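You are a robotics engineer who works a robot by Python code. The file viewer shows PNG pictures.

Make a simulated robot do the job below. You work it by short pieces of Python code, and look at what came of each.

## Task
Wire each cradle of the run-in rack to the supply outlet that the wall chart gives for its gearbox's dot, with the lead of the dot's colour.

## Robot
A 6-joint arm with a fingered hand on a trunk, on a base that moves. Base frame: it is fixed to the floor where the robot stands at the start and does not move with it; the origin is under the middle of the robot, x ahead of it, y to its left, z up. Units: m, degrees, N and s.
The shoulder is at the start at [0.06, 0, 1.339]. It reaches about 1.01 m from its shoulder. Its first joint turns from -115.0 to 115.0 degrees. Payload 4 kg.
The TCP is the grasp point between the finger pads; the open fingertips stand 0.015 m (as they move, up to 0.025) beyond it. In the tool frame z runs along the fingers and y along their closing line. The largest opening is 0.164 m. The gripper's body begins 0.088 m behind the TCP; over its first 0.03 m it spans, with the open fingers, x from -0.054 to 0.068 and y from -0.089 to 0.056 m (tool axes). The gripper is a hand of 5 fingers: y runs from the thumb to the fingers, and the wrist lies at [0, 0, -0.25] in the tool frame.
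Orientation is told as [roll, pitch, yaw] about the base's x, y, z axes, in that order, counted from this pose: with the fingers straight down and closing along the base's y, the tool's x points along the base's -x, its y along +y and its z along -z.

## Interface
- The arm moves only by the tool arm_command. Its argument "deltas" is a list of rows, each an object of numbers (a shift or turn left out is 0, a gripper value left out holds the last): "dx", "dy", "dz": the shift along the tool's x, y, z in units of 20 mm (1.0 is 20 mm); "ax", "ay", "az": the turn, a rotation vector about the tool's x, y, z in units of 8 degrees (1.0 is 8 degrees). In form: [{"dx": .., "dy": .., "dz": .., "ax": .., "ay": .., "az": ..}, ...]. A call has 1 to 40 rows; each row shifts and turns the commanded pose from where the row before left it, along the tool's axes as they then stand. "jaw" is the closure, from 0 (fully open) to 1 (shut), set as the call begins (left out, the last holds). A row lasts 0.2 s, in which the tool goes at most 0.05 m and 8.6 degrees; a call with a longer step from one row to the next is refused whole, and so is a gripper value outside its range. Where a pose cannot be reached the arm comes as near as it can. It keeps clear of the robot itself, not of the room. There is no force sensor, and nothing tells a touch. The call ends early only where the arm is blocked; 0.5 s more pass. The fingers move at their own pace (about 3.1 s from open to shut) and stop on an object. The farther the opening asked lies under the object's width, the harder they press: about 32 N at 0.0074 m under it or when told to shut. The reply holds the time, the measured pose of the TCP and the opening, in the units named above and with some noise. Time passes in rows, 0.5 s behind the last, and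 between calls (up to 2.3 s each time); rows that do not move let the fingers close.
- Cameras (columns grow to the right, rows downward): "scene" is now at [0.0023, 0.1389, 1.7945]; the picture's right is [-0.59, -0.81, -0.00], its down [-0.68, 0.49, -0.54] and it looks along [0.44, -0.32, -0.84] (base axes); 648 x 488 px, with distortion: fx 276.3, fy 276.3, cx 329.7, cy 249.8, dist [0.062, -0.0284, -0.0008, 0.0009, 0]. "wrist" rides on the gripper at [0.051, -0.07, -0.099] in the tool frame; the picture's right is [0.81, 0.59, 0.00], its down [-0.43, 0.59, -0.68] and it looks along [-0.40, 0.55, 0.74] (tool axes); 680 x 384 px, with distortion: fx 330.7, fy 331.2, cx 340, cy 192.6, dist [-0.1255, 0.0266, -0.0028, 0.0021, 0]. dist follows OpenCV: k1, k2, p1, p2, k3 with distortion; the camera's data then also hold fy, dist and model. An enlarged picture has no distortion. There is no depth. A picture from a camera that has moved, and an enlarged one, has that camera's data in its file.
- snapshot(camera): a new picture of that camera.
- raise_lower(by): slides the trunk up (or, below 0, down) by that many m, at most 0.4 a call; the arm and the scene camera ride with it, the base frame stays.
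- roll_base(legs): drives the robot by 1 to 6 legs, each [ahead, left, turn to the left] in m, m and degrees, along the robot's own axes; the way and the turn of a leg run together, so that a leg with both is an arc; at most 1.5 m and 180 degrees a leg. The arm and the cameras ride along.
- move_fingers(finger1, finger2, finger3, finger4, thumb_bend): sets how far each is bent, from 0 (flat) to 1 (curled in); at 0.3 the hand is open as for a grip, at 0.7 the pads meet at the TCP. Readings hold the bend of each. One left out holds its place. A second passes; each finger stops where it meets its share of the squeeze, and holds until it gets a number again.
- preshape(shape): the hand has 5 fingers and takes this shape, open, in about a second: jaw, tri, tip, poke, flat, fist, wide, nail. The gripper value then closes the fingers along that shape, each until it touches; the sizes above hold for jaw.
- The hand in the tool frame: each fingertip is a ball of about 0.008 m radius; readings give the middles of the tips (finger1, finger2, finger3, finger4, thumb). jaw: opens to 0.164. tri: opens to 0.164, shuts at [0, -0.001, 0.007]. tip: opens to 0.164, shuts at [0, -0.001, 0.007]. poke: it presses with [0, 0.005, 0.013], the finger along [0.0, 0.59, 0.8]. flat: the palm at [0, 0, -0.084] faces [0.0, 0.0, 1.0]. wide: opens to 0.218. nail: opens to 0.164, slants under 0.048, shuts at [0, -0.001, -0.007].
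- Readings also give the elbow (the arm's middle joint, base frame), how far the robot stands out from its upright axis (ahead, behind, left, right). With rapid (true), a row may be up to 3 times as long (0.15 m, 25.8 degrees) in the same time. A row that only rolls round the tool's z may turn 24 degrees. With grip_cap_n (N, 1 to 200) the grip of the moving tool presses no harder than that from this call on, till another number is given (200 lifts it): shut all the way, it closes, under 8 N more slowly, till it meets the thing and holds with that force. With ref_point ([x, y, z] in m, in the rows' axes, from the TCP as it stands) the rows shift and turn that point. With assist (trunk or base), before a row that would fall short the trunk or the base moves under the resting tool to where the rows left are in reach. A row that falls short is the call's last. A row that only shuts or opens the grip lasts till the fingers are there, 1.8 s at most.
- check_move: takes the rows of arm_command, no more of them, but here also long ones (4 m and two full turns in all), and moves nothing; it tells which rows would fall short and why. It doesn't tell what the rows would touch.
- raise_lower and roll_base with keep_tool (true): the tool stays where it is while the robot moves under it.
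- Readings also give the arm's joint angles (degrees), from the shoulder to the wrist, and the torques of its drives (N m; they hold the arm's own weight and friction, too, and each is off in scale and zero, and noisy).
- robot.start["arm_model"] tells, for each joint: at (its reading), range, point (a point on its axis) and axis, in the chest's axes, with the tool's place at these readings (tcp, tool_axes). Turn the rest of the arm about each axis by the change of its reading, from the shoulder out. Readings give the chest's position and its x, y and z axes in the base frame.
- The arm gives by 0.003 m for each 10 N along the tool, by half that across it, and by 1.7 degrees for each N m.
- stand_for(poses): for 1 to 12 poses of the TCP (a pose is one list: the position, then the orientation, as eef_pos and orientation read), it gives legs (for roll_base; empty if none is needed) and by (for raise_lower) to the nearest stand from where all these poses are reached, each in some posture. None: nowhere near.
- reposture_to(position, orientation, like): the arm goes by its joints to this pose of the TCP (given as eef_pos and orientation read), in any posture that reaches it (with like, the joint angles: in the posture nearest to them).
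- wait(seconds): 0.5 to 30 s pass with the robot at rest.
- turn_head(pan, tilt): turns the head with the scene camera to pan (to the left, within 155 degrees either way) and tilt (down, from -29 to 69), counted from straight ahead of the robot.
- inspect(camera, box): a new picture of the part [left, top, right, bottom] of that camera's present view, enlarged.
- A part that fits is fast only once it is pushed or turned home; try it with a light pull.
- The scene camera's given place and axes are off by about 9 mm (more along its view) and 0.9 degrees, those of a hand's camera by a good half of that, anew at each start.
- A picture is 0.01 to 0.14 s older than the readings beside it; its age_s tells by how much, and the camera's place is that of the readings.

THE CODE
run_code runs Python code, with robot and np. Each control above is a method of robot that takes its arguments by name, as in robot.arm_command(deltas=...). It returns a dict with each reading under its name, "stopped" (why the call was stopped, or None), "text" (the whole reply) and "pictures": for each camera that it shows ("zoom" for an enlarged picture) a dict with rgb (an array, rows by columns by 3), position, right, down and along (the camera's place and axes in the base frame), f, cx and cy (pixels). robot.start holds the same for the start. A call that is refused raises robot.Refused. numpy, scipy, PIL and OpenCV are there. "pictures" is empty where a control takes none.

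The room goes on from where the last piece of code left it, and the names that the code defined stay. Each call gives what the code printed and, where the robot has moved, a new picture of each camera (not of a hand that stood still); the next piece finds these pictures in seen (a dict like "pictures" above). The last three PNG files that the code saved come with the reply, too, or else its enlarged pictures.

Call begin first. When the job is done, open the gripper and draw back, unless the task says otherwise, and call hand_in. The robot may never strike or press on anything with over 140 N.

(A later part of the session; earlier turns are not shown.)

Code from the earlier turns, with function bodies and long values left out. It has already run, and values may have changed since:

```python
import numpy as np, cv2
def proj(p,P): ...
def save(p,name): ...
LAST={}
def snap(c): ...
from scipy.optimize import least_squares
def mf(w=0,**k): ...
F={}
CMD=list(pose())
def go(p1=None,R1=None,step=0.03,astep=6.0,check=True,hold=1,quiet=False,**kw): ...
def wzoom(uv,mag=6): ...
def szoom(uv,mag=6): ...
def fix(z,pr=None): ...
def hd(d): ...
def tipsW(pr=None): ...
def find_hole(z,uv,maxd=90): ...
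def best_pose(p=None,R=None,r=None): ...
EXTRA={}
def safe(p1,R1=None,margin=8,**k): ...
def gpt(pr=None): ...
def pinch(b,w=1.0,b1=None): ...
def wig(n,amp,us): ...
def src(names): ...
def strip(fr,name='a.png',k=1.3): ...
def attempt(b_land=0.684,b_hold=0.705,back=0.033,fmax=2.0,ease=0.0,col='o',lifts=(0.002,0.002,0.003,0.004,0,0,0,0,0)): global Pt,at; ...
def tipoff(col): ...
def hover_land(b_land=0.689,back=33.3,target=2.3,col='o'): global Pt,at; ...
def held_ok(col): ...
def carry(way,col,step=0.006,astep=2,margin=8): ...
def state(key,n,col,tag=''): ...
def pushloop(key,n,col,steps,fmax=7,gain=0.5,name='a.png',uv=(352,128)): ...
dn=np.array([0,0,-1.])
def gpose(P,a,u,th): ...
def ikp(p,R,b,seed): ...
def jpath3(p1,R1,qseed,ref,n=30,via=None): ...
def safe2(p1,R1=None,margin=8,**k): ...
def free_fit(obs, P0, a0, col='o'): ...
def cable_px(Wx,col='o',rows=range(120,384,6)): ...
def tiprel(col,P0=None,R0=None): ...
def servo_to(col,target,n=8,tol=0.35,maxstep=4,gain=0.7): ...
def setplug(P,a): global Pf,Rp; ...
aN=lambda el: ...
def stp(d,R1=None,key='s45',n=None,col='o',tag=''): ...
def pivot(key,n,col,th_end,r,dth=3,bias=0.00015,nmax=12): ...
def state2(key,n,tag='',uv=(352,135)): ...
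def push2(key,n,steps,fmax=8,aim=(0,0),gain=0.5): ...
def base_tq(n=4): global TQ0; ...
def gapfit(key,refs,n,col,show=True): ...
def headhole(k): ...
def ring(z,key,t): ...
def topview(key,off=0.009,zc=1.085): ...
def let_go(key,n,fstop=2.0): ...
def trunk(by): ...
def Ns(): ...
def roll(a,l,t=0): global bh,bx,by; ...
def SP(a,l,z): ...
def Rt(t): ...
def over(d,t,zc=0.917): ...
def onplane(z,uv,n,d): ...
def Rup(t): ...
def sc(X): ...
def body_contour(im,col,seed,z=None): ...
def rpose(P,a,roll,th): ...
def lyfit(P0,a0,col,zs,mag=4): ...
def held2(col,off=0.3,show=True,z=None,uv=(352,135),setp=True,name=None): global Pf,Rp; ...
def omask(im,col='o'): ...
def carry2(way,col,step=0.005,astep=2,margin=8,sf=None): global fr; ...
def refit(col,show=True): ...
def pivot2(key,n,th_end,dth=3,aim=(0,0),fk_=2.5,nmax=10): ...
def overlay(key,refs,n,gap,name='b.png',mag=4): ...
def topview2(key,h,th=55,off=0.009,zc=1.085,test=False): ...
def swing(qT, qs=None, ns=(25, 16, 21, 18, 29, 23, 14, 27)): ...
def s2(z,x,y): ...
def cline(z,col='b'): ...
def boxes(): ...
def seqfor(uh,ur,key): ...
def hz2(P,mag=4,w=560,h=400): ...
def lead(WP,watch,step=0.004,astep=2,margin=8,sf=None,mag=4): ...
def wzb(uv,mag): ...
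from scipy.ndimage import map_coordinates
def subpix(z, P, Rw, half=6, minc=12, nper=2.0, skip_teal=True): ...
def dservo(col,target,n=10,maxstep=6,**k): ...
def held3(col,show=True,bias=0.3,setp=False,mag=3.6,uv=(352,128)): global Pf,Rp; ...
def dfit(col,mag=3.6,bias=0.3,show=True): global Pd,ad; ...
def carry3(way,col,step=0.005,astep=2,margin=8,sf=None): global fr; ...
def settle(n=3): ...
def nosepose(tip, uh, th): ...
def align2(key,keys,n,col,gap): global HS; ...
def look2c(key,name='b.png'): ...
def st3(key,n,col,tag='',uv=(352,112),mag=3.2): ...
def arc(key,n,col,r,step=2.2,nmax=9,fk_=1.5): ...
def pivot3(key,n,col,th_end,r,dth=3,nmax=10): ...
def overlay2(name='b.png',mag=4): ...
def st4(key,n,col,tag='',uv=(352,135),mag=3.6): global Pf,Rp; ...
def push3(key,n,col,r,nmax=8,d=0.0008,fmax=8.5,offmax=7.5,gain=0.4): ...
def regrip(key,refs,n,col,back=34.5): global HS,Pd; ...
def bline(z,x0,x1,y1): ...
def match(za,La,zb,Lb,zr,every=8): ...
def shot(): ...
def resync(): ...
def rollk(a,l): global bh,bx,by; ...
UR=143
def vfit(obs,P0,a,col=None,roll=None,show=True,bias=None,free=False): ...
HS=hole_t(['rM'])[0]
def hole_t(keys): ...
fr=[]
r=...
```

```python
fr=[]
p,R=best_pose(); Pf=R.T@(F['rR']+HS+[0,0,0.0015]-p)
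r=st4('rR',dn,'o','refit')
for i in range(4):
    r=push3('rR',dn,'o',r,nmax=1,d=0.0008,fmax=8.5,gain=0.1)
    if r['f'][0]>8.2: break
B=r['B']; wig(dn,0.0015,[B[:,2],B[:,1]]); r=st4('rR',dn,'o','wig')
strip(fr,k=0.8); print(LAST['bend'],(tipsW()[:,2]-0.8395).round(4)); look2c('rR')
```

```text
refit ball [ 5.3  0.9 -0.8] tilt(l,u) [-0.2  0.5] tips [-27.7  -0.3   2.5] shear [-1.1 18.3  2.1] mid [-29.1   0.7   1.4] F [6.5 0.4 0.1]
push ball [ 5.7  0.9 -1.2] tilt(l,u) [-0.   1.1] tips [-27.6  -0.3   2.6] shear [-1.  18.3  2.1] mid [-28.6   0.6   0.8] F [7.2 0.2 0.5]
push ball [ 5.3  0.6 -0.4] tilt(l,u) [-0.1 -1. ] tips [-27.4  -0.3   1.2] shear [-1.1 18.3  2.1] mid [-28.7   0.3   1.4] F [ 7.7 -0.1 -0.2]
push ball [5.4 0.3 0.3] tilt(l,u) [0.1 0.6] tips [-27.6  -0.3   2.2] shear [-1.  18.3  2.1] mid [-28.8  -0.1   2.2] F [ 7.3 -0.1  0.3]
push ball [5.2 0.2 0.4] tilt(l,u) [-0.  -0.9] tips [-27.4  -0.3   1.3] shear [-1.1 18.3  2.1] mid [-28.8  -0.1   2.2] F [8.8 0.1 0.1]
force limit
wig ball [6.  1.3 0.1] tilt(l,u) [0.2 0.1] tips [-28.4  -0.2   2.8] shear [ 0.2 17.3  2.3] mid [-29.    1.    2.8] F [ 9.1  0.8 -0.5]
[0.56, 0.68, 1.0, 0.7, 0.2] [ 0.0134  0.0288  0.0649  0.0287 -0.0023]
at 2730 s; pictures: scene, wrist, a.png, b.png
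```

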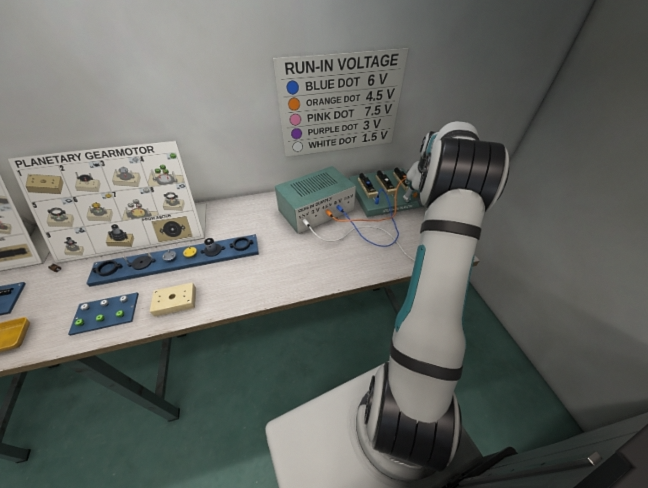

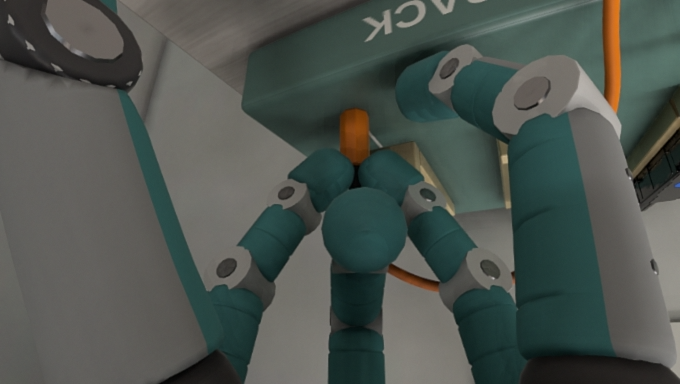

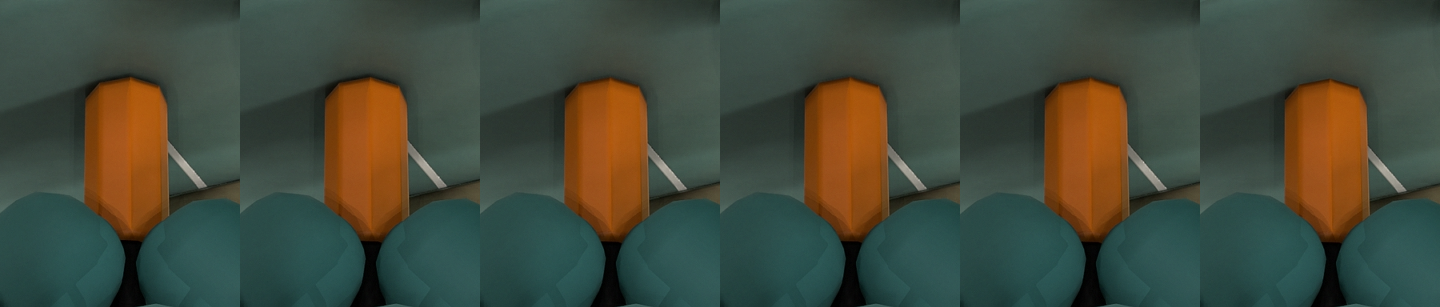

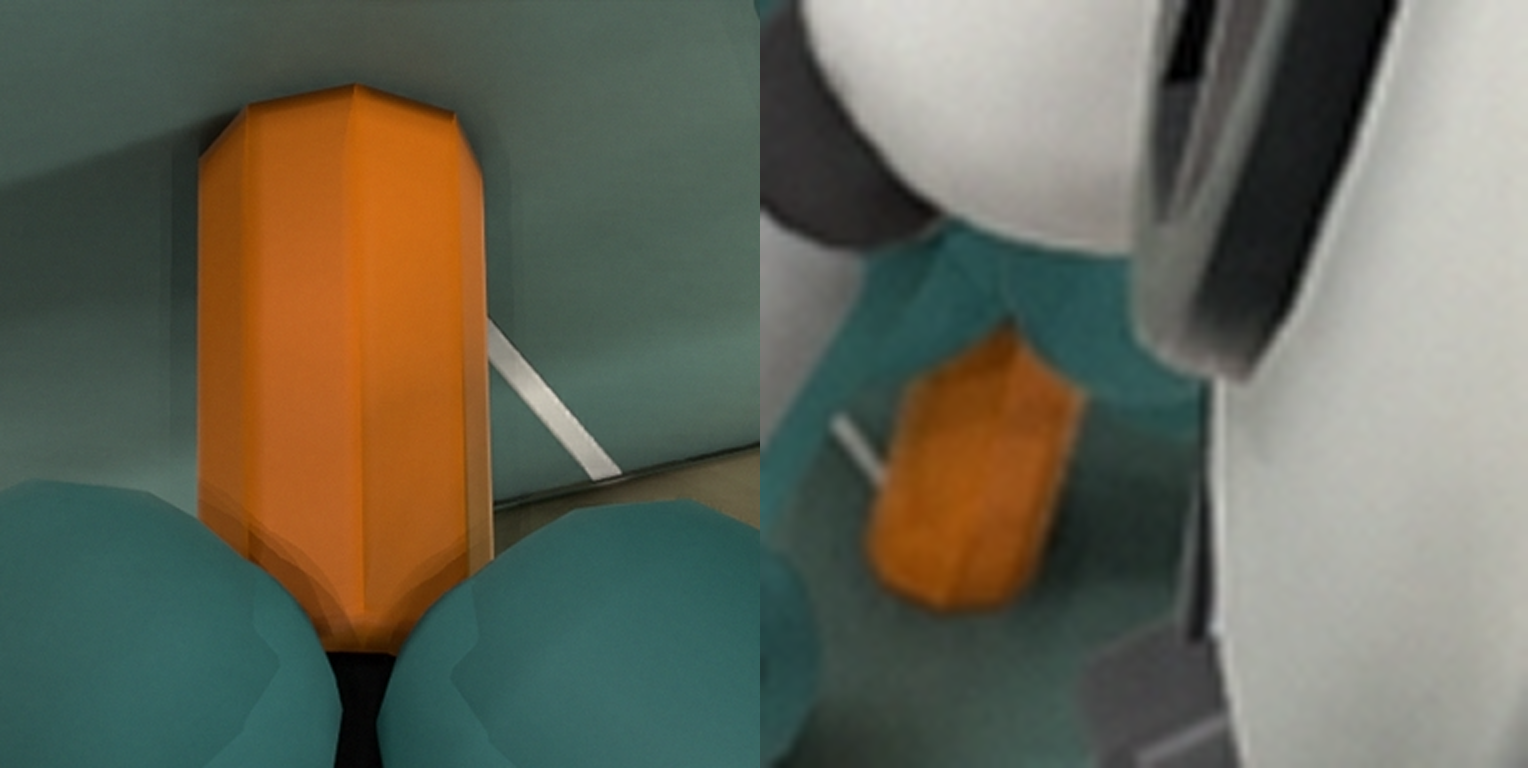

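```python
fr=[]
for i in range(7):
    go(CMD[0]-dn*0.0015,step=0.001,hold=2,quiet=True,check=False); m,f_,B,sh=state2('rR',dn,'up')
    if f_[0]<-3.5 or m[0]<-34: break
strip(fr,k=0.7)
```

```text
up mid [-30.    0.9   2.9] shear [ 0.1 17.3  2.3] F [5.3 0.3 0.3] [0.68, 0.7]
up mid [-29.8   0.4   3.2] shear [-0.8 18.   1.5] F [ 4.9  0.2 -0.2] [0.68, 0.7]
up mid [-30.    1.1   3.8] shear [ 0.5 17.2  1.5] F [ 2.9 -0.2 -0.8] [0.69, 0.7]
up mid [-30.4   1.2   3.6] shear [ 0.5 17.2  1.5] F [ 0.7  0.4 -0.6] [0.69, 0.7]
up mid [-30.9   1.1   3.6] shear [ 0.3 16.6  1.5] F [-0.4  0.6 -0.4] [0.69, 0.7]
up mid [-31.9   1.3   5.7] shear [-1.3 15.2 -1.3] F [-1.8  1.  -0.6] [0.71, 0.7]
up mid [-33.6   1.5   6. ] shear [-0.9 14.8 -1.6] F [-2.   0.4 -0.5] [0.71, 0.7]
at 2741 s; pictures: scene, wrist, a.png
```

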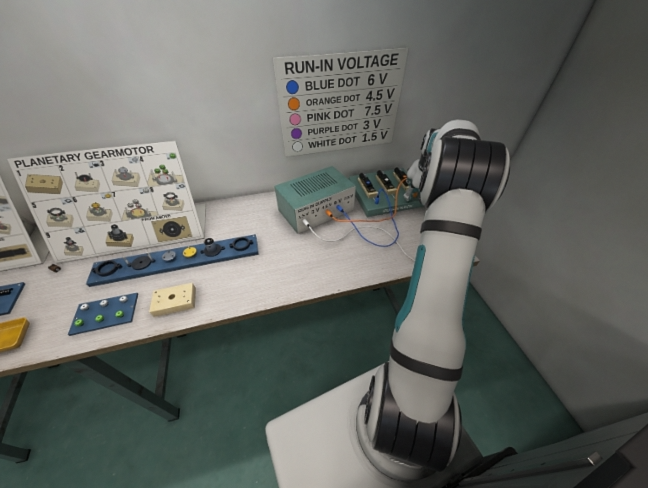

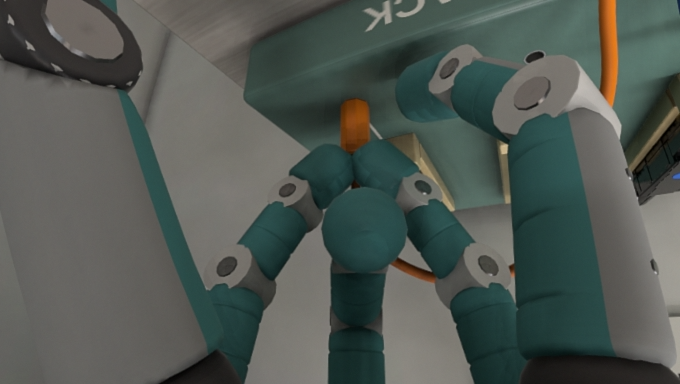

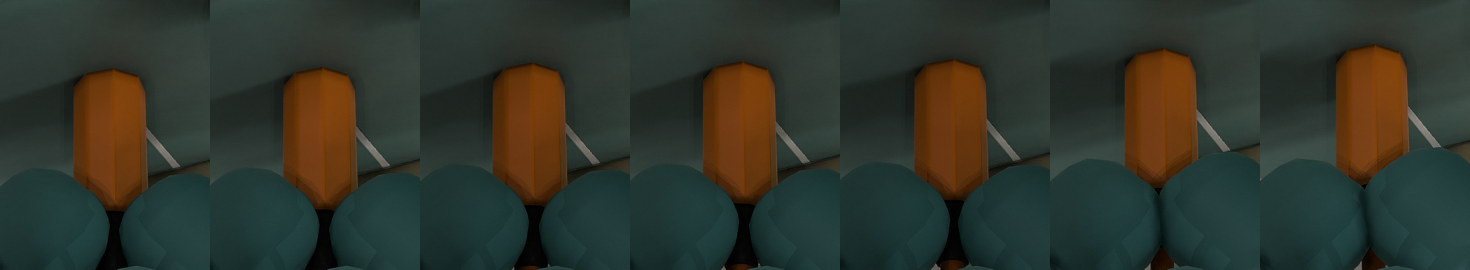

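```python
pinch(0.65,0); go(CMD[0]+[0,0,0.005]+hd(UR)*0.003,step=0.002,hold=3,quiet=True,check=False); settle(1)
for i in range(2): g=gapfit('rR',['rM'],dn,'o')
look2c('rR')
```

```text
gap -0.38 yaw 0.1 lat 0.51 rms 0.74 holes 1 [ 0.   0.5 -0.5]
   gap -0.38 yaw 0.0 lat 0.5 rms 0.69 holes 1 [ 0.   0.5 -0.5]
at 2744 s; pictures: scene, wrist, b.png
```

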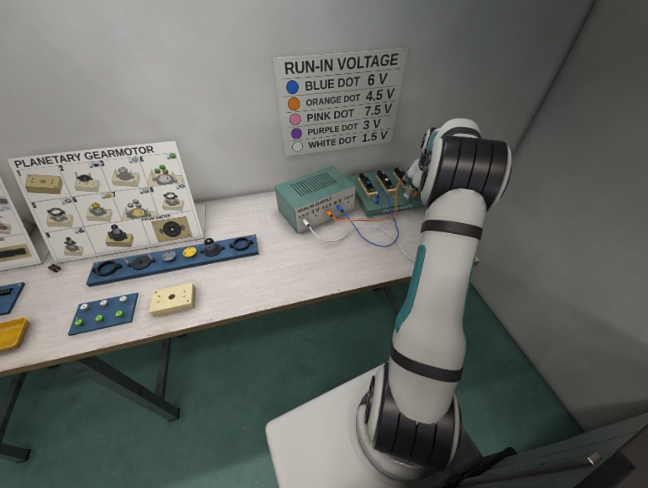

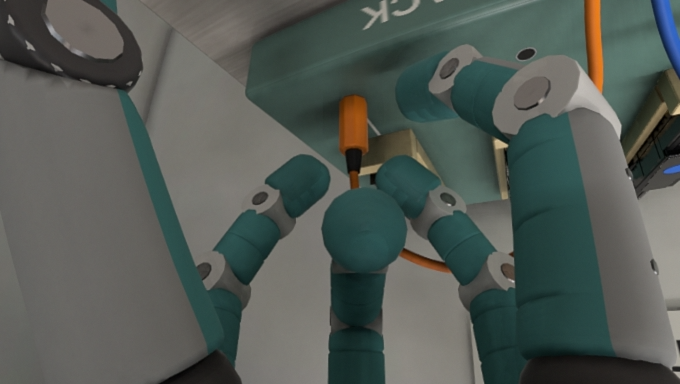

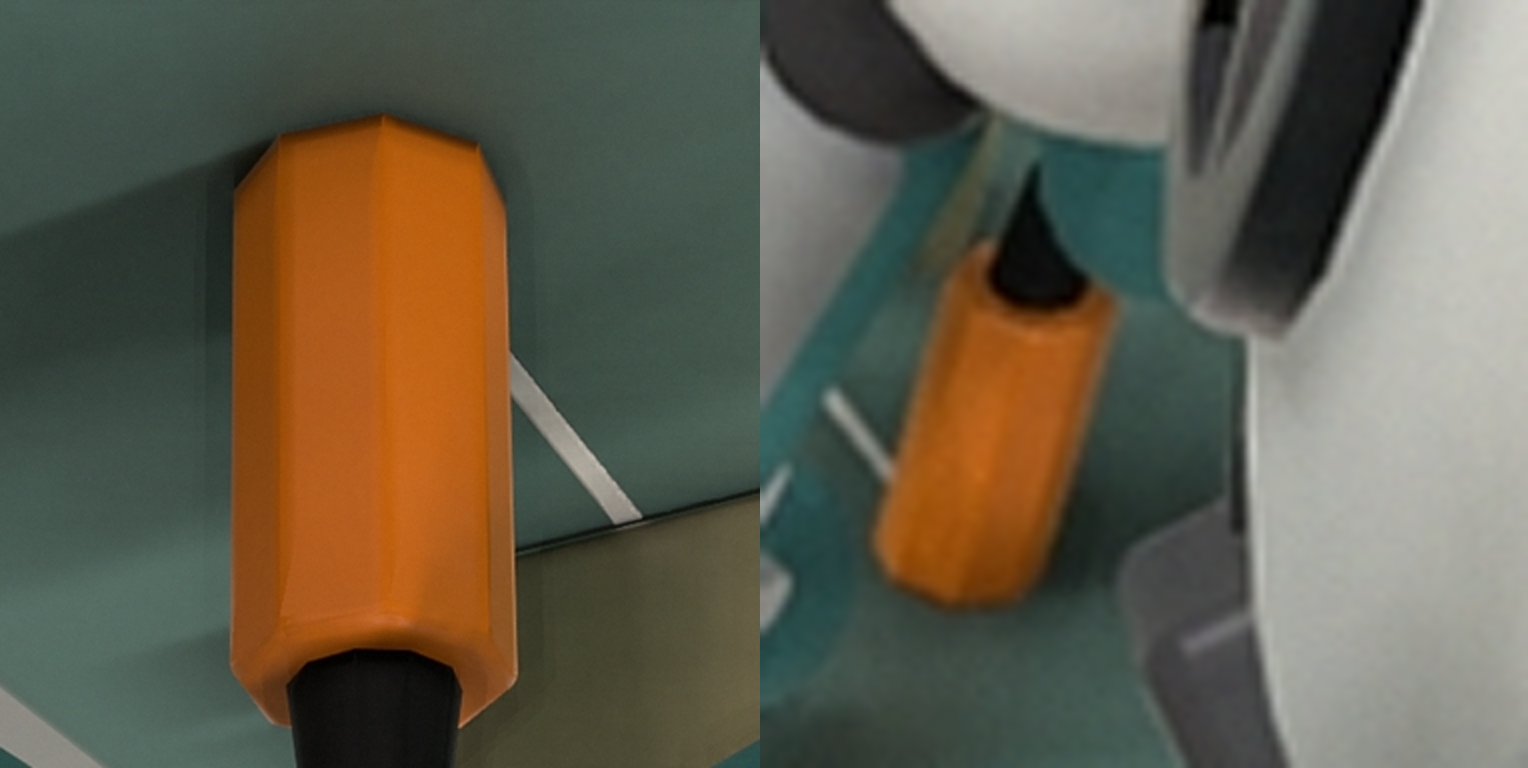

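```python
print(EXTRA['b_r']); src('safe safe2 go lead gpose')
go(CMD[0]+[0,0,0.008]+hd(UR)*0.02,step=0.003,hold=1,quiet=True,check=False); a_=snap('wrist')['rgb']
go(CMD[0]+[0,0,0.02]+hd(UR)*0.03,step=0.004,hold=2,quiet=True,check=False); b_=snap('wrist')['rgb']
save(np.hstack([a_,b_]),'a.png')
```

```text
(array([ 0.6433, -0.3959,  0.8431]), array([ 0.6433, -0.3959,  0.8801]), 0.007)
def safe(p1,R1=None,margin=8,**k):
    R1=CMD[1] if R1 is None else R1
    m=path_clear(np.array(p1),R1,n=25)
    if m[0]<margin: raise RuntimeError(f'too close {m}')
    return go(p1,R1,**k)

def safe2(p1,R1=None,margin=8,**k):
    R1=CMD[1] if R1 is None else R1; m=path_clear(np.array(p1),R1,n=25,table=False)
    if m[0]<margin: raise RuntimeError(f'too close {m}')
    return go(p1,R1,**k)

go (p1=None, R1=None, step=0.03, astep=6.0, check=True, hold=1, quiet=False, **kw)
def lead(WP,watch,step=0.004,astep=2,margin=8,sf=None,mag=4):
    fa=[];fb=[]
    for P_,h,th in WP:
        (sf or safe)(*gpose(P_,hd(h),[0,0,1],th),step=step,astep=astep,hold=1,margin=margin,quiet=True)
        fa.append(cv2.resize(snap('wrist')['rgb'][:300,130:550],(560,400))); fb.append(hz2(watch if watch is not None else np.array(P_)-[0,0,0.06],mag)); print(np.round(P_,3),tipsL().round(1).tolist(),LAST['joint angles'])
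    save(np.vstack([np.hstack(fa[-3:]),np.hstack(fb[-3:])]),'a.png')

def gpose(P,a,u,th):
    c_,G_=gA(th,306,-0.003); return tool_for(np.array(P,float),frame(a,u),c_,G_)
at 2749 s; pictures: scene, wrist, a.png
```

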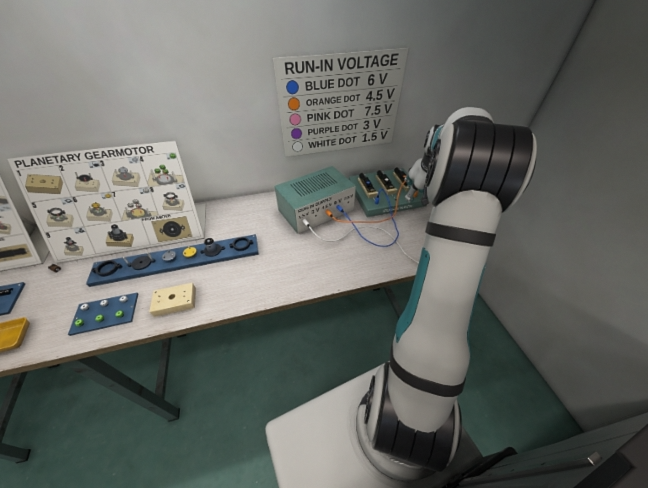

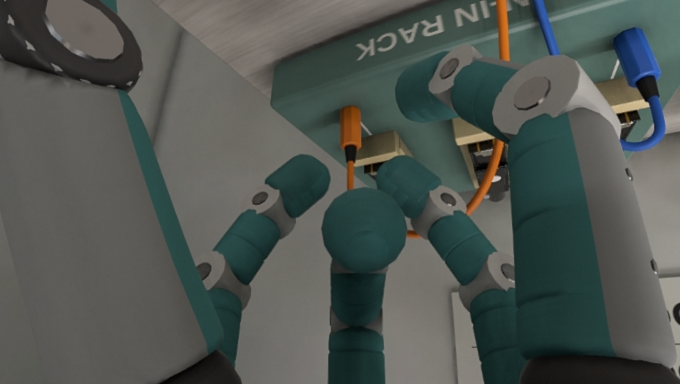

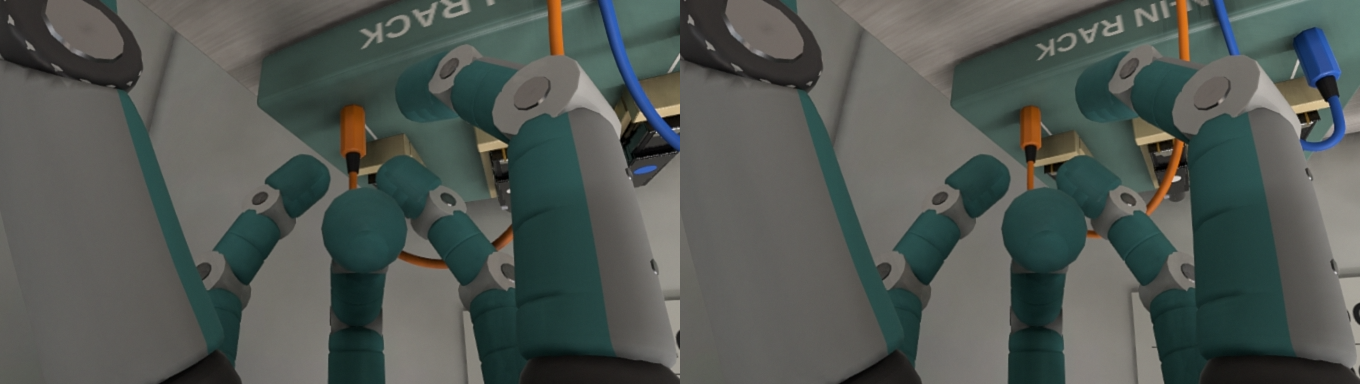

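```python
EXTRA['o_r']=(F['rR']+[0,0,0.003],F['rR']+[0,0,0.04],0.007)
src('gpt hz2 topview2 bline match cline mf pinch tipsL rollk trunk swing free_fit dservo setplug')
print(gpt())
safe(CMD[0]+[0,0,0.06]+hd(UR)*0.03,step=0.01,hold=1,quiet=True)
print(gpt())
```

```text
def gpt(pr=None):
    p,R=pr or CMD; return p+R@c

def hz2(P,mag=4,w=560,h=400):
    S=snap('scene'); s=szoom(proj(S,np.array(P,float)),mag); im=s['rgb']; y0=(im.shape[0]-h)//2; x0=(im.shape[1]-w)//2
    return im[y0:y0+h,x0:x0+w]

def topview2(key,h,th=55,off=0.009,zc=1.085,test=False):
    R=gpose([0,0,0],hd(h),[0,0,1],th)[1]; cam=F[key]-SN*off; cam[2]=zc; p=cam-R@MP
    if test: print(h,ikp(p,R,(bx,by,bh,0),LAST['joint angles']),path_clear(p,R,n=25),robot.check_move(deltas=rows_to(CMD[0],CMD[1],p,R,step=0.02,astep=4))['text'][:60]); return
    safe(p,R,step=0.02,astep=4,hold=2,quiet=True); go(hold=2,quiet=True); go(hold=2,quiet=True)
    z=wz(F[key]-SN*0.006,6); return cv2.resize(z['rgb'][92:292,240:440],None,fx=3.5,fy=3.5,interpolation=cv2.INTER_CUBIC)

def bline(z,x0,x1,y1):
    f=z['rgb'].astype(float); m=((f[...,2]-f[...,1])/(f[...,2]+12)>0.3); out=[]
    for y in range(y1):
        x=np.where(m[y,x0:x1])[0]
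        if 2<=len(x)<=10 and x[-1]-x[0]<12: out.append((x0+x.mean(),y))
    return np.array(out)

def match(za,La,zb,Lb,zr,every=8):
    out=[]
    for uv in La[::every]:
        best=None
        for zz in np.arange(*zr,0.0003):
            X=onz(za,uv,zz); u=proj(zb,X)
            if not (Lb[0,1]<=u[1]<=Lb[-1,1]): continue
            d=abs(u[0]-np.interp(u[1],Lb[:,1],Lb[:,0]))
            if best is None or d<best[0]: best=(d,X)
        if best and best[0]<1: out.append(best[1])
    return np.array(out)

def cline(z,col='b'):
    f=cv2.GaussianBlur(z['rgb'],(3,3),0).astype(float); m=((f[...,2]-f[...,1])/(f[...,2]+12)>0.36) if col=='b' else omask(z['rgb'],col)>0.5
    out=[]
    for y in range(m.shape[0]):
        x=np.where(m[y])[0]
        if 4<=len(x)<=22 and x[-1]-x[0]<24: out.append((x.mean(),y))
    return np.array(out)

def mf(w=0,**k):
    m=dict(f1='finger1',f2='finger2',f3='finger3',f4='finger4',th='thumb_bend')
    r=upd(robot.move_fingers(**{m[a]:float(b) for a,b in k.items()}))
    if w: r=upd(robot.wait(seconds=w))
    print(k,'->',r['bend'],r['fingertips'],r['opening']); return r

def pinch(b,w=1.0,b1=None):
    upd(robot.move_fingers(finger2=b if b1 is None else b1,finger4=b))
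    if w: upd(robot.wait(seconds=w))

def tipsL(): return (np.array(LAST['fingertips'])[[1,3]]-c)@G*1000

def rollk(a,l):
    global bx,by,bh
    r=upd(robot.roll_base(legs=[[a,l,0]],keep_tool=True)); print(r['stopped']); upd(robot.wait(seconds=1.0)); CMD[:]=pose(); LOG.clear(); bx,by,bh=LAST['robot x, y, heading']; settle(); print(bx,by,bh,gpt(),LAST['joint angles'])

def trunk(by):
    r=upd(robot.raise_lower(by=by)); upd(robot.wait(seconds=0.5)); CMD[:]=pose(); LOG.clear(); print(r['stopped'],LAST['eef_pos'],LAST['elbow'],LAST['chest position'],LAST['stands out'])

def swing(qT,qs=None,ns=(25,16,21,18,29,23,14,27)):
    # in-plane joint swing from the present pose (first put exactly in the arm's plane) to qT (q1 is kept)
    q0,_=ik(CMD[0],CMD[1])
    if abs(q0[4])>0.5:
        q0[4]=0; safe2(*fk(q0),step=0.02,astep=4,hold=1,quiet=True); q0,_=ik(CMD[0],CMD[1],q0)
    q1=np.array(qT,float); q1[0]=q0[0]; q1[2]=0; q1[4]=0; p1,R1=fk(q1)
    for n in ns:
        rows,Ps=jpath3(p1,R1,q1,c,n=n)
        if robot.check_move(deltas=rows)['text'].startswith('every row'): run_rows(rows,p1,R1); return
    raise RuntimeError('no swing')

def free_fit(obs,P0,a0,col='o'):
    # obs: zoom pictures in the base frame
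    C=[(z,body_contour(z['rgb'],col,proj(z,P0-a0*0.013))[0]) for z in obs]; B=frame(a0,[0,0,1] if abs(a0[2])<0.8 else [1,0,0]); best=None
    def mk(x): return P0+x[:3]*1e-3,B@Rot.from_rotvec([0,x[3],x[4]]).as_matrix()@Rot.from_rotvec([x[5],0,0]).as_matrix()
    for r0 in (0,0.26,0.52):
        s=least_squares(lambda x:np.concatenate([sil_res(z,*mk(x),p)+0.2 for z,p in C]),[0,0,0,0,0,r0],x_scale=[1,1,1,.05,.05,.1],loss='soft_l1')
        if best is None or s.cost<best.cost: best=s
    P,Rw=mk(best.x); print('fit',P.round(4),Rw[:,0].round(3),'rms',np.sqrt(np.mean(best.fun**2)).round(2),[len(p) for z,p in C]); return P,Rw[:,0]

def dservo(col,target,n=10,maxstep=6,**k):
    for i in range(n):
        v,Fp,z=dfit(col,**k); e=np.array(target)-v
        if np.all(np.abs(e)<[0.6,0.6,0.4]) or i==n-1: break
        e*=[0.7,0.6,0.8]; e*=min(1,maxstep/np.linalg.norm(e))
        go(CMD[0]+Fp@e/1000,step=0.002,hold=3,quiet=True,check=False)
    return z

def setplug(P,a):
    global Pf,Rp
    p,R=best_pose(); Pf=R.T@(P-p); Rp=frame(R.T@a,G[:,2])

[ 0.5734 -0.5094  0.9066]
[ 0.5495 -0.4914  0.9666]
at 2751 s; pictures: scene, wrist
```

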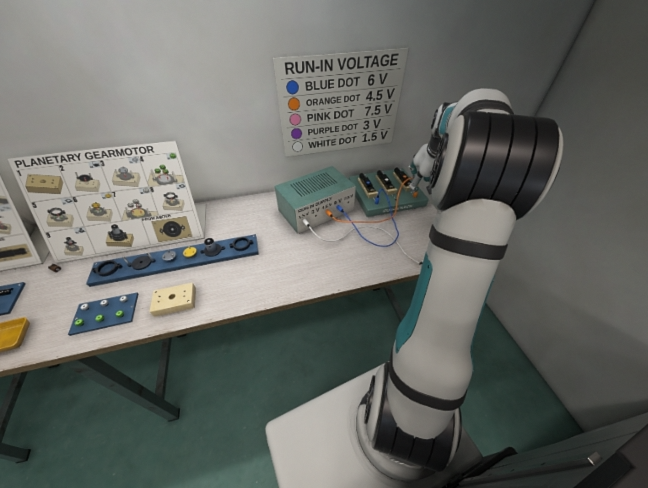

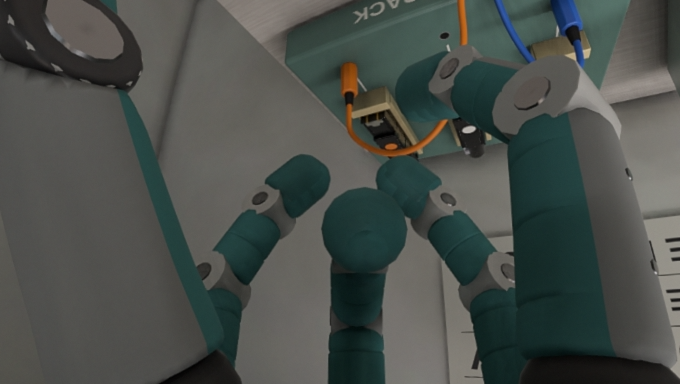

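```python
S=snap('scene'); s=szoom(proj(S,np.array([0.54,-0.38,0.83])),3.5); save(cv2.resize(np.clip(s['rgb']*1.2,0,255).astype(np.uint8),None,fx=2,fy=2,interpolation=cv2.INTER_CUBIC),'a.png')
s2_=szoom(proj(S,np.array([0.61,-0.47,0.87])),6); save(cv2.resize(np.clip(s2_['rgb']*1.3,0,255).astype(np.uint8),None,fx=2,fy=2,interpolation=cv2.INTER_CUBIC),'b.png')
OS=s2_; OW=fix(wzoom((420,90),2.5),best_pose()); save(cv2.resize(np.clip(OW['rgb']*1.4,0,255).astype(np.uint8),None,fx=2,fy=2,interpolation=cv2.INTER_CUBIC),'c.png')
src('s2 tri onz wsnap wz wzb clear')
```

```text
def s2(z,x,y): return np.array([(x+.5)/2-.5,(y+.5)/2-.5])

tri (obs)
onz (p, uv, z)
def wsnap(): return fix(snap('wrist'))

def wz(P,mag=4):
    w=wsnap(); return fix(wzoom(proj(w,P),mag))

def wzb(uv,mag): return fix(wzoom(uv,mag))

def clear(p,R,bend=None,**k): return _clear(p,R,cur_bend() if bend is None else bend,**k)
at 2751 s; pictures: a.png, b.png, c.png
```

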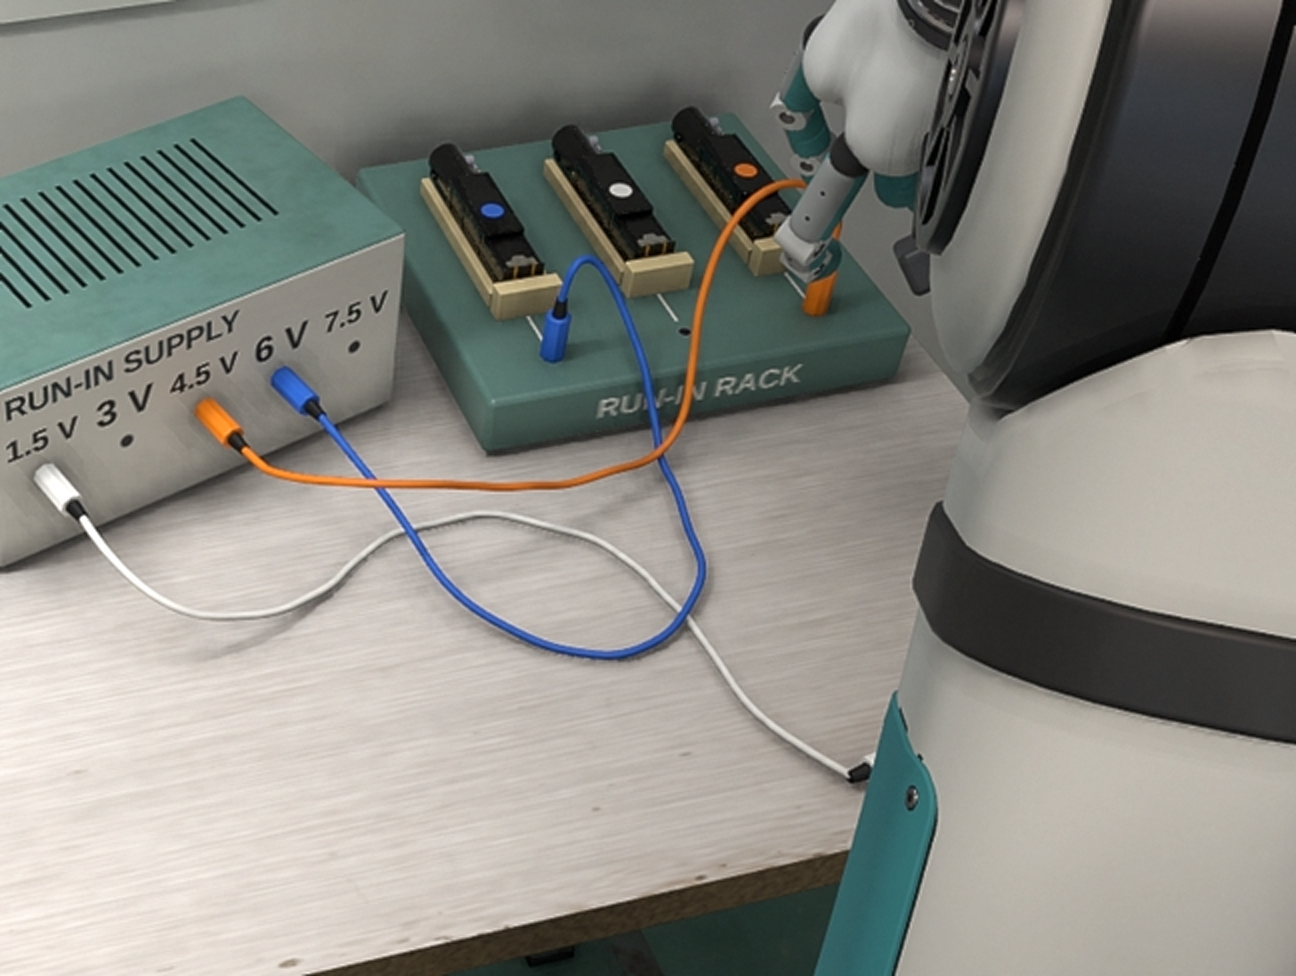

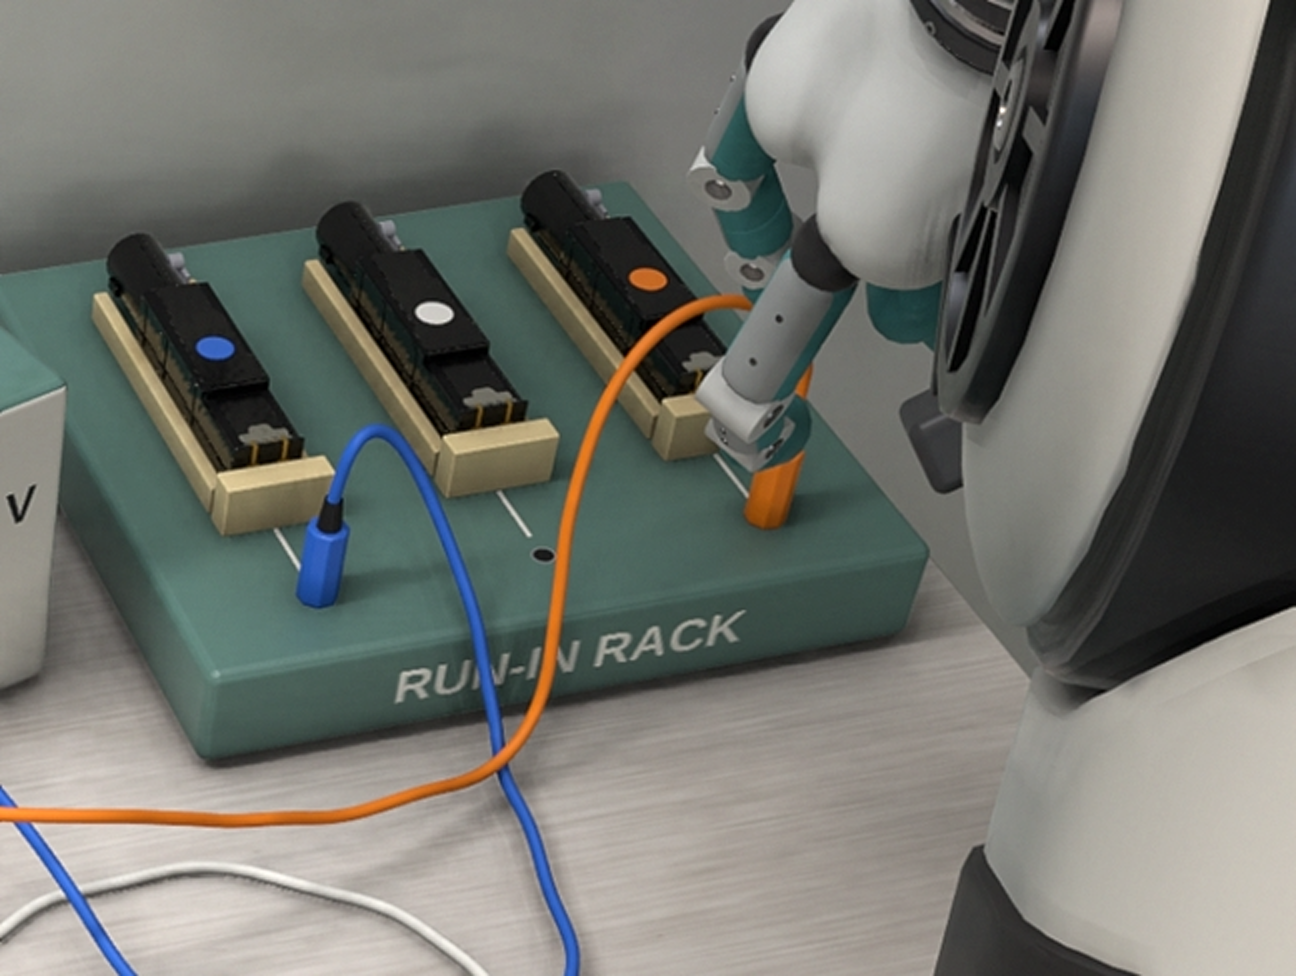

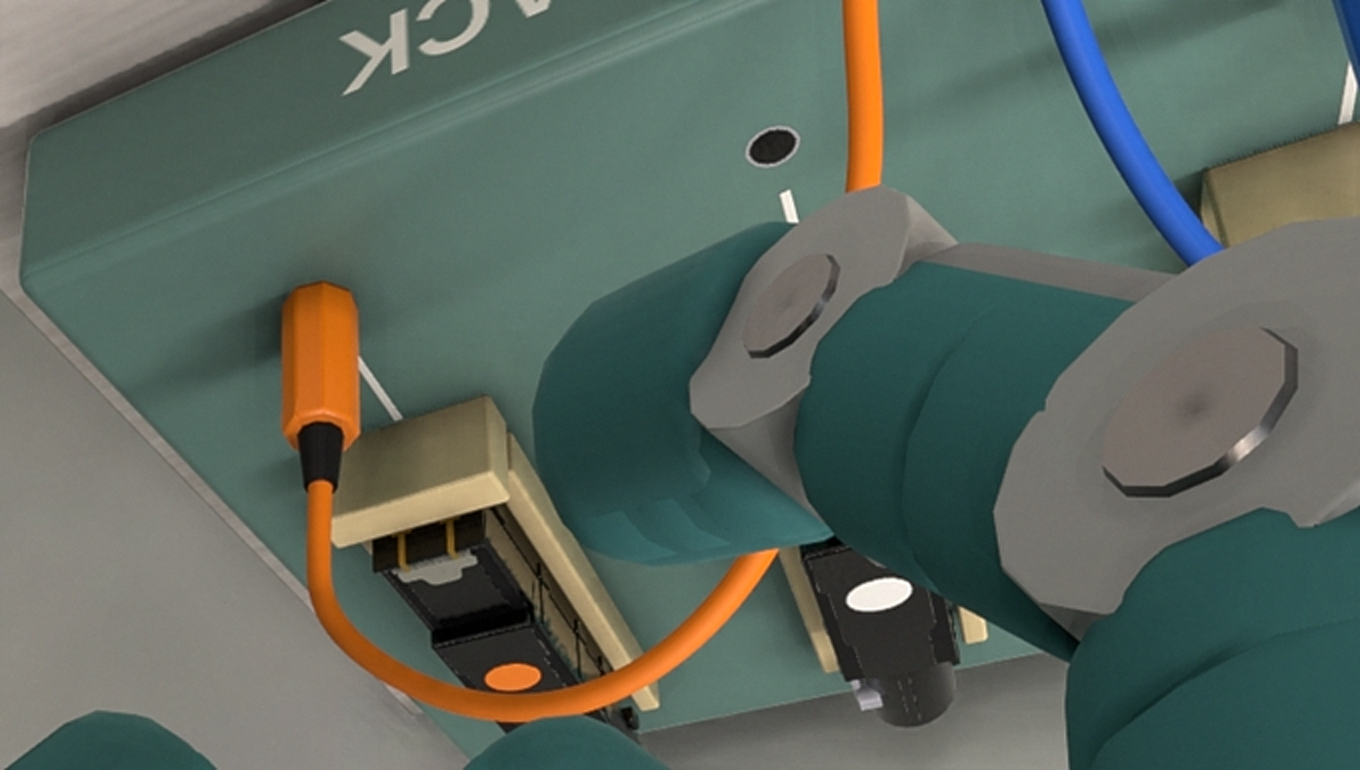

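```python
safe(CMD[0]+[0,0,0.03],step=0.01,hold=1,quiet=True); mf(0.5,f1=0.12); settle(1)
V1=fix(wzoom((420,100),1.8),best_pose())
safe(*gpose([0.53,-0.42,1.0],dn,hd(160),20),step=0.01,astep=3,hold=2,quiet=True); settle(1)
V2=fix(wzoom((400,100),1.6),best_pose())
save(np.vstack([V1['rgb'],V2['rgb']]),'a.png')
```

```text
{'f1': 0.12} -> [0.38, 0.65, 1.0, 0.65, 0.2] [[0.0703, -0.0228, 0.0086], [0.0101, 0.0147, 0.0072], [0.0136, -0.0172, -0.0467], [-0.0179, -0.0066, 0.0071], [0.0006, -0.1152, -0.0082]] 0.1023
at 2757 s; pictures: scene, wrist, a.png
```

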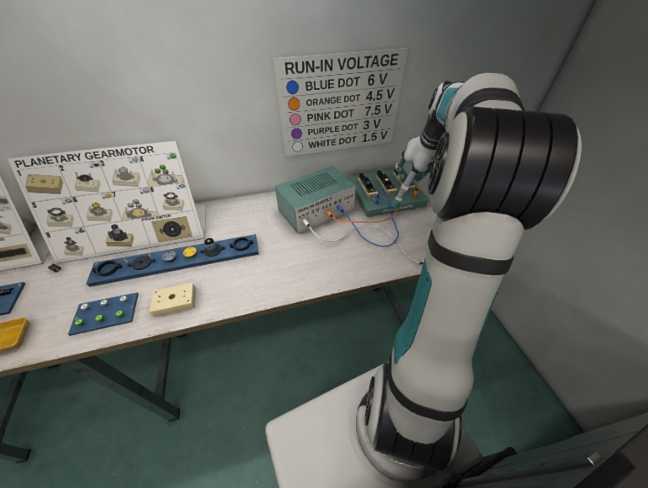

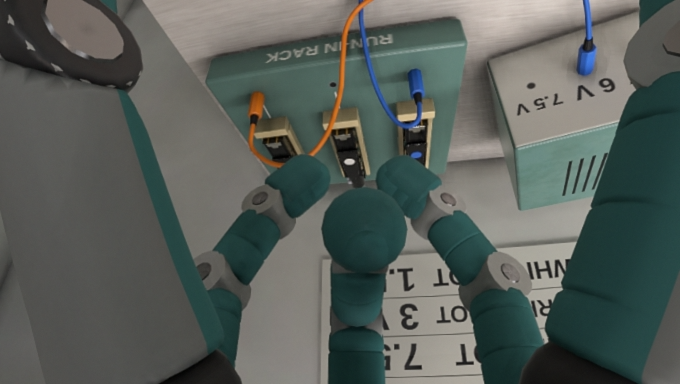

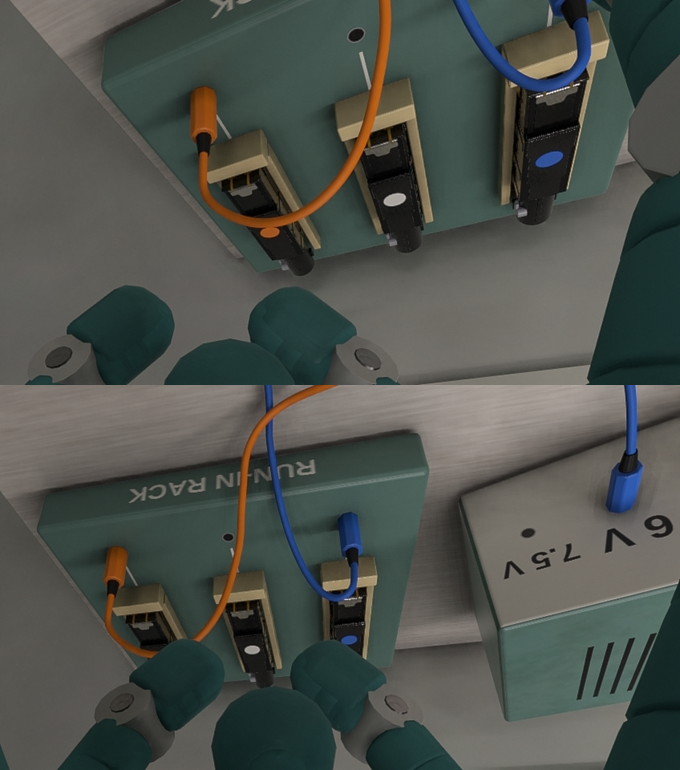

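```python
from scipy.ndimage import distance_transform_edt as edt
def cmask(z,col):
    f=cv2.GaussianBlur(z['rgb'],(3,3),0).astype(float)
    if col=='b': return (f[...,2]-f[...,1])/(f[...,2]+12)>0.33
    return ((f[...,0]-f[...,2])/(f[...,0]+12)>0.55)&(f[...,0]>f[...,1]*1.45)
def ridge(m):
    d=edt(m); return (d>=cv2.dilate(d.astype(np.float32),np.ones((3,3)))-0.35)&(d>=1.4)
def projN(z,X):
    D=X-z['position']; return np.c_[D@z['right'],D@z['down']]/(D@z['along'])[:,None]*z['f']+[z['cx'],z['cy']]
def curve3(za,others,col,zr=(0.803,0.96),every=6,tol=2.5):
    ys,xs=np.where(ridge(cmask(za,col))); DT=[(z,edt(~ridge(cmask(z,col)))) for z in others]; out=[]; zz=np.arange(*zr,0.0005)
    for x,y in list(zip(xs,ys))[::every]:
        ray=za['along']+za['right']*(x-za['cx'])/za['f']+za['down']*(y-za['cy'])/za['f']; X=za['position']+np.outer((zz-za['position'][2])/ray[2],ray); cost=0
        for z,d in DT:
            u=projN(z,X); cost=cost+map_coordinates(d,[u[:,1],u[:,0]],order=1,cval=50)
        i=np.argmin(cost)
        if cost[i]<tol*len(DT): out.append(X[i])
    return np.array(out)
Co=curve3(V1,[V2,OS],'o'); Cb=curve3(V1,[V2,OS],'b')
Co2=curve3(V2,[OS],'o',tol=1.0); Cb2=curve3(V2,[OS],'b',tol=1.0)
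def plan(sets,name='a.png',ce=(0.58,-0.45),k=4000):
    im=np.full((900,1400,3),255,np.uint8)
    def T(P): return (int(450-(P[1]-ce[1])*k),int(450-(P[0]-ce[0])*k))
    def Sd(P): return (int(1150-(P[1]-ce[1])*k*0.6),int(700-(P[2]-0.8)*k))
    for kk in ('rL','rM','rR'): cv2.circle(im,T(F[kk]),10,(0,0,0),2); cv2.circle(im,Sd(F[kk]),6,(0,0,0),2)
    for C,cl in sets:
        for P in C: cv2.circle(im,T(P),3,cl,-1); cv2.circle(im,Sd(P),2,cl,-1)
    save(im,name)
plan([(Co,(255,120,0)),(Co2,(200,160,0)),(Cb,(0,0,255)),(Cb2,(0,160,255))])
print(((Co[np.argsort(Co[:,1])]-F['rM'])*1000).round(0)[::5].tolist())
```

```text
[[40.0, -116.0, -37.0], [-11.0, -14.0, 82.0], [4.0, -9.0, 62.0], [4.0, -0.0, 44.0], [2.0, 6.0, 33.0]]
at 2757 s; pictures: a.png
```

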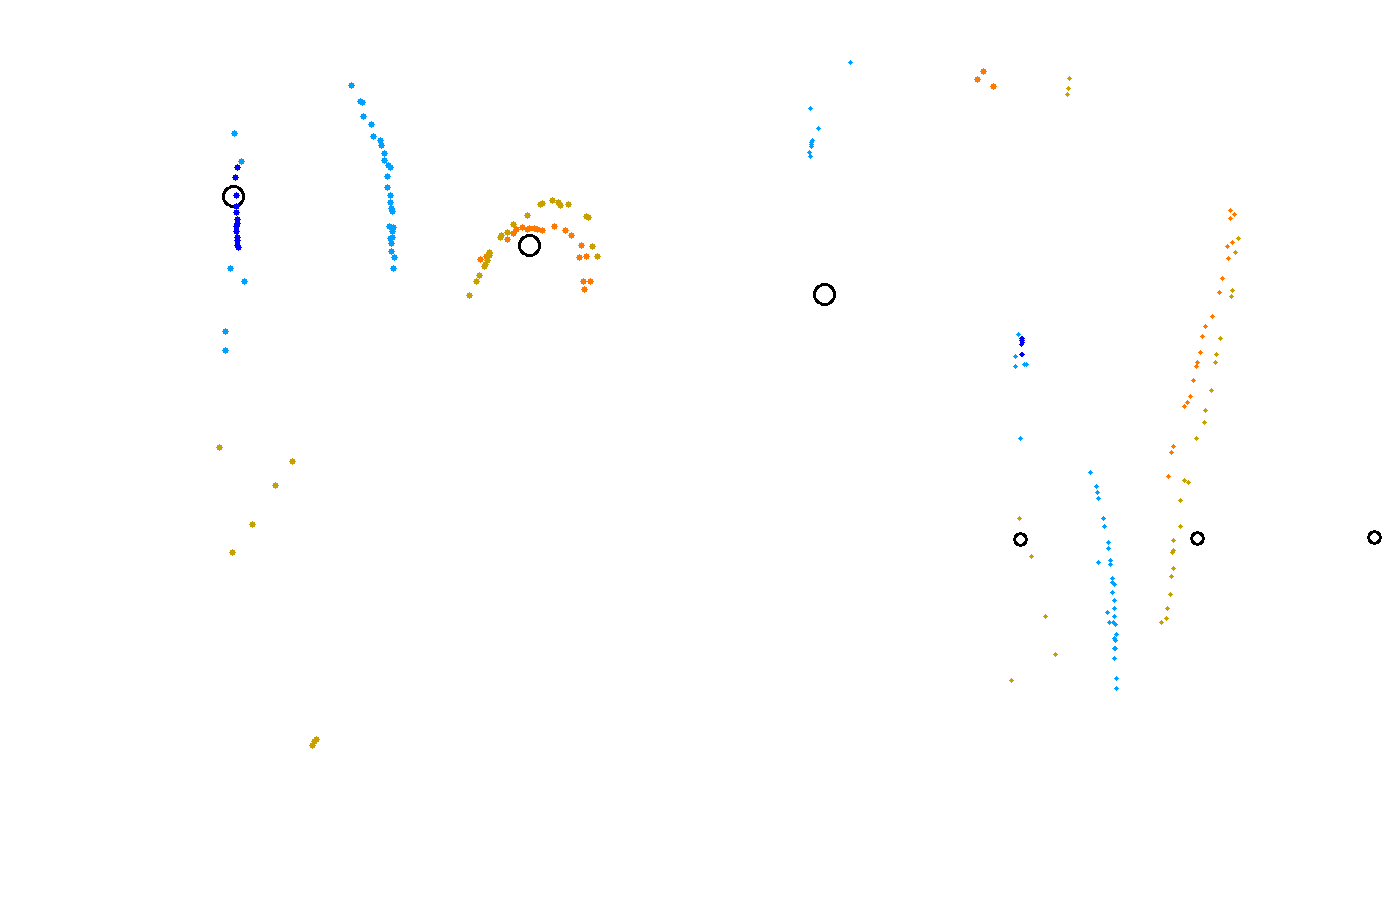

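```python
for nm,z in (('V1',V1),('V2',V2),('OS',OS),('OW',OW)):
    u=proj(z,F['rM']); b=find_hole(z,u,40); print(nm,z['position'].round(3),u.round(1),None if b is None else b[1].round(1),round(z['f']))
Co=curve3(V1,[V2],'o',zr=(0.845,0.96),tol=1.0); Cb=curve3(V1,[V2],'b',zr=(0.845,0.96),tol=1.0)
Co2=curve3(V1,[OS],'o',zr=(0.845,0.96),tol=1.0); Cb2=curve3(V1,[OS],'b',zr=(0.845,0.96),tol=1.0)
plan([(Co,(255,120,0)),(Co2,(200,160,0)),(Cb,(0,0,255)),(Cb2,(0,160,255))])
```

```text
V1 [ 0.448 -0.422  1.051] [353.6  35.5] [355.6  34.7] 537
V2 [ 0.42  -0.386  1.07 ] [227.4 151.4] None 477
OS [-0.007  0.093  1.464] [294.2 263.5] None 1654
OW [ 0.449 -0.422  1.02 ] [381.2  77.6] [385.8  72.9] 755
at 2757 s; pictures: a.png
```

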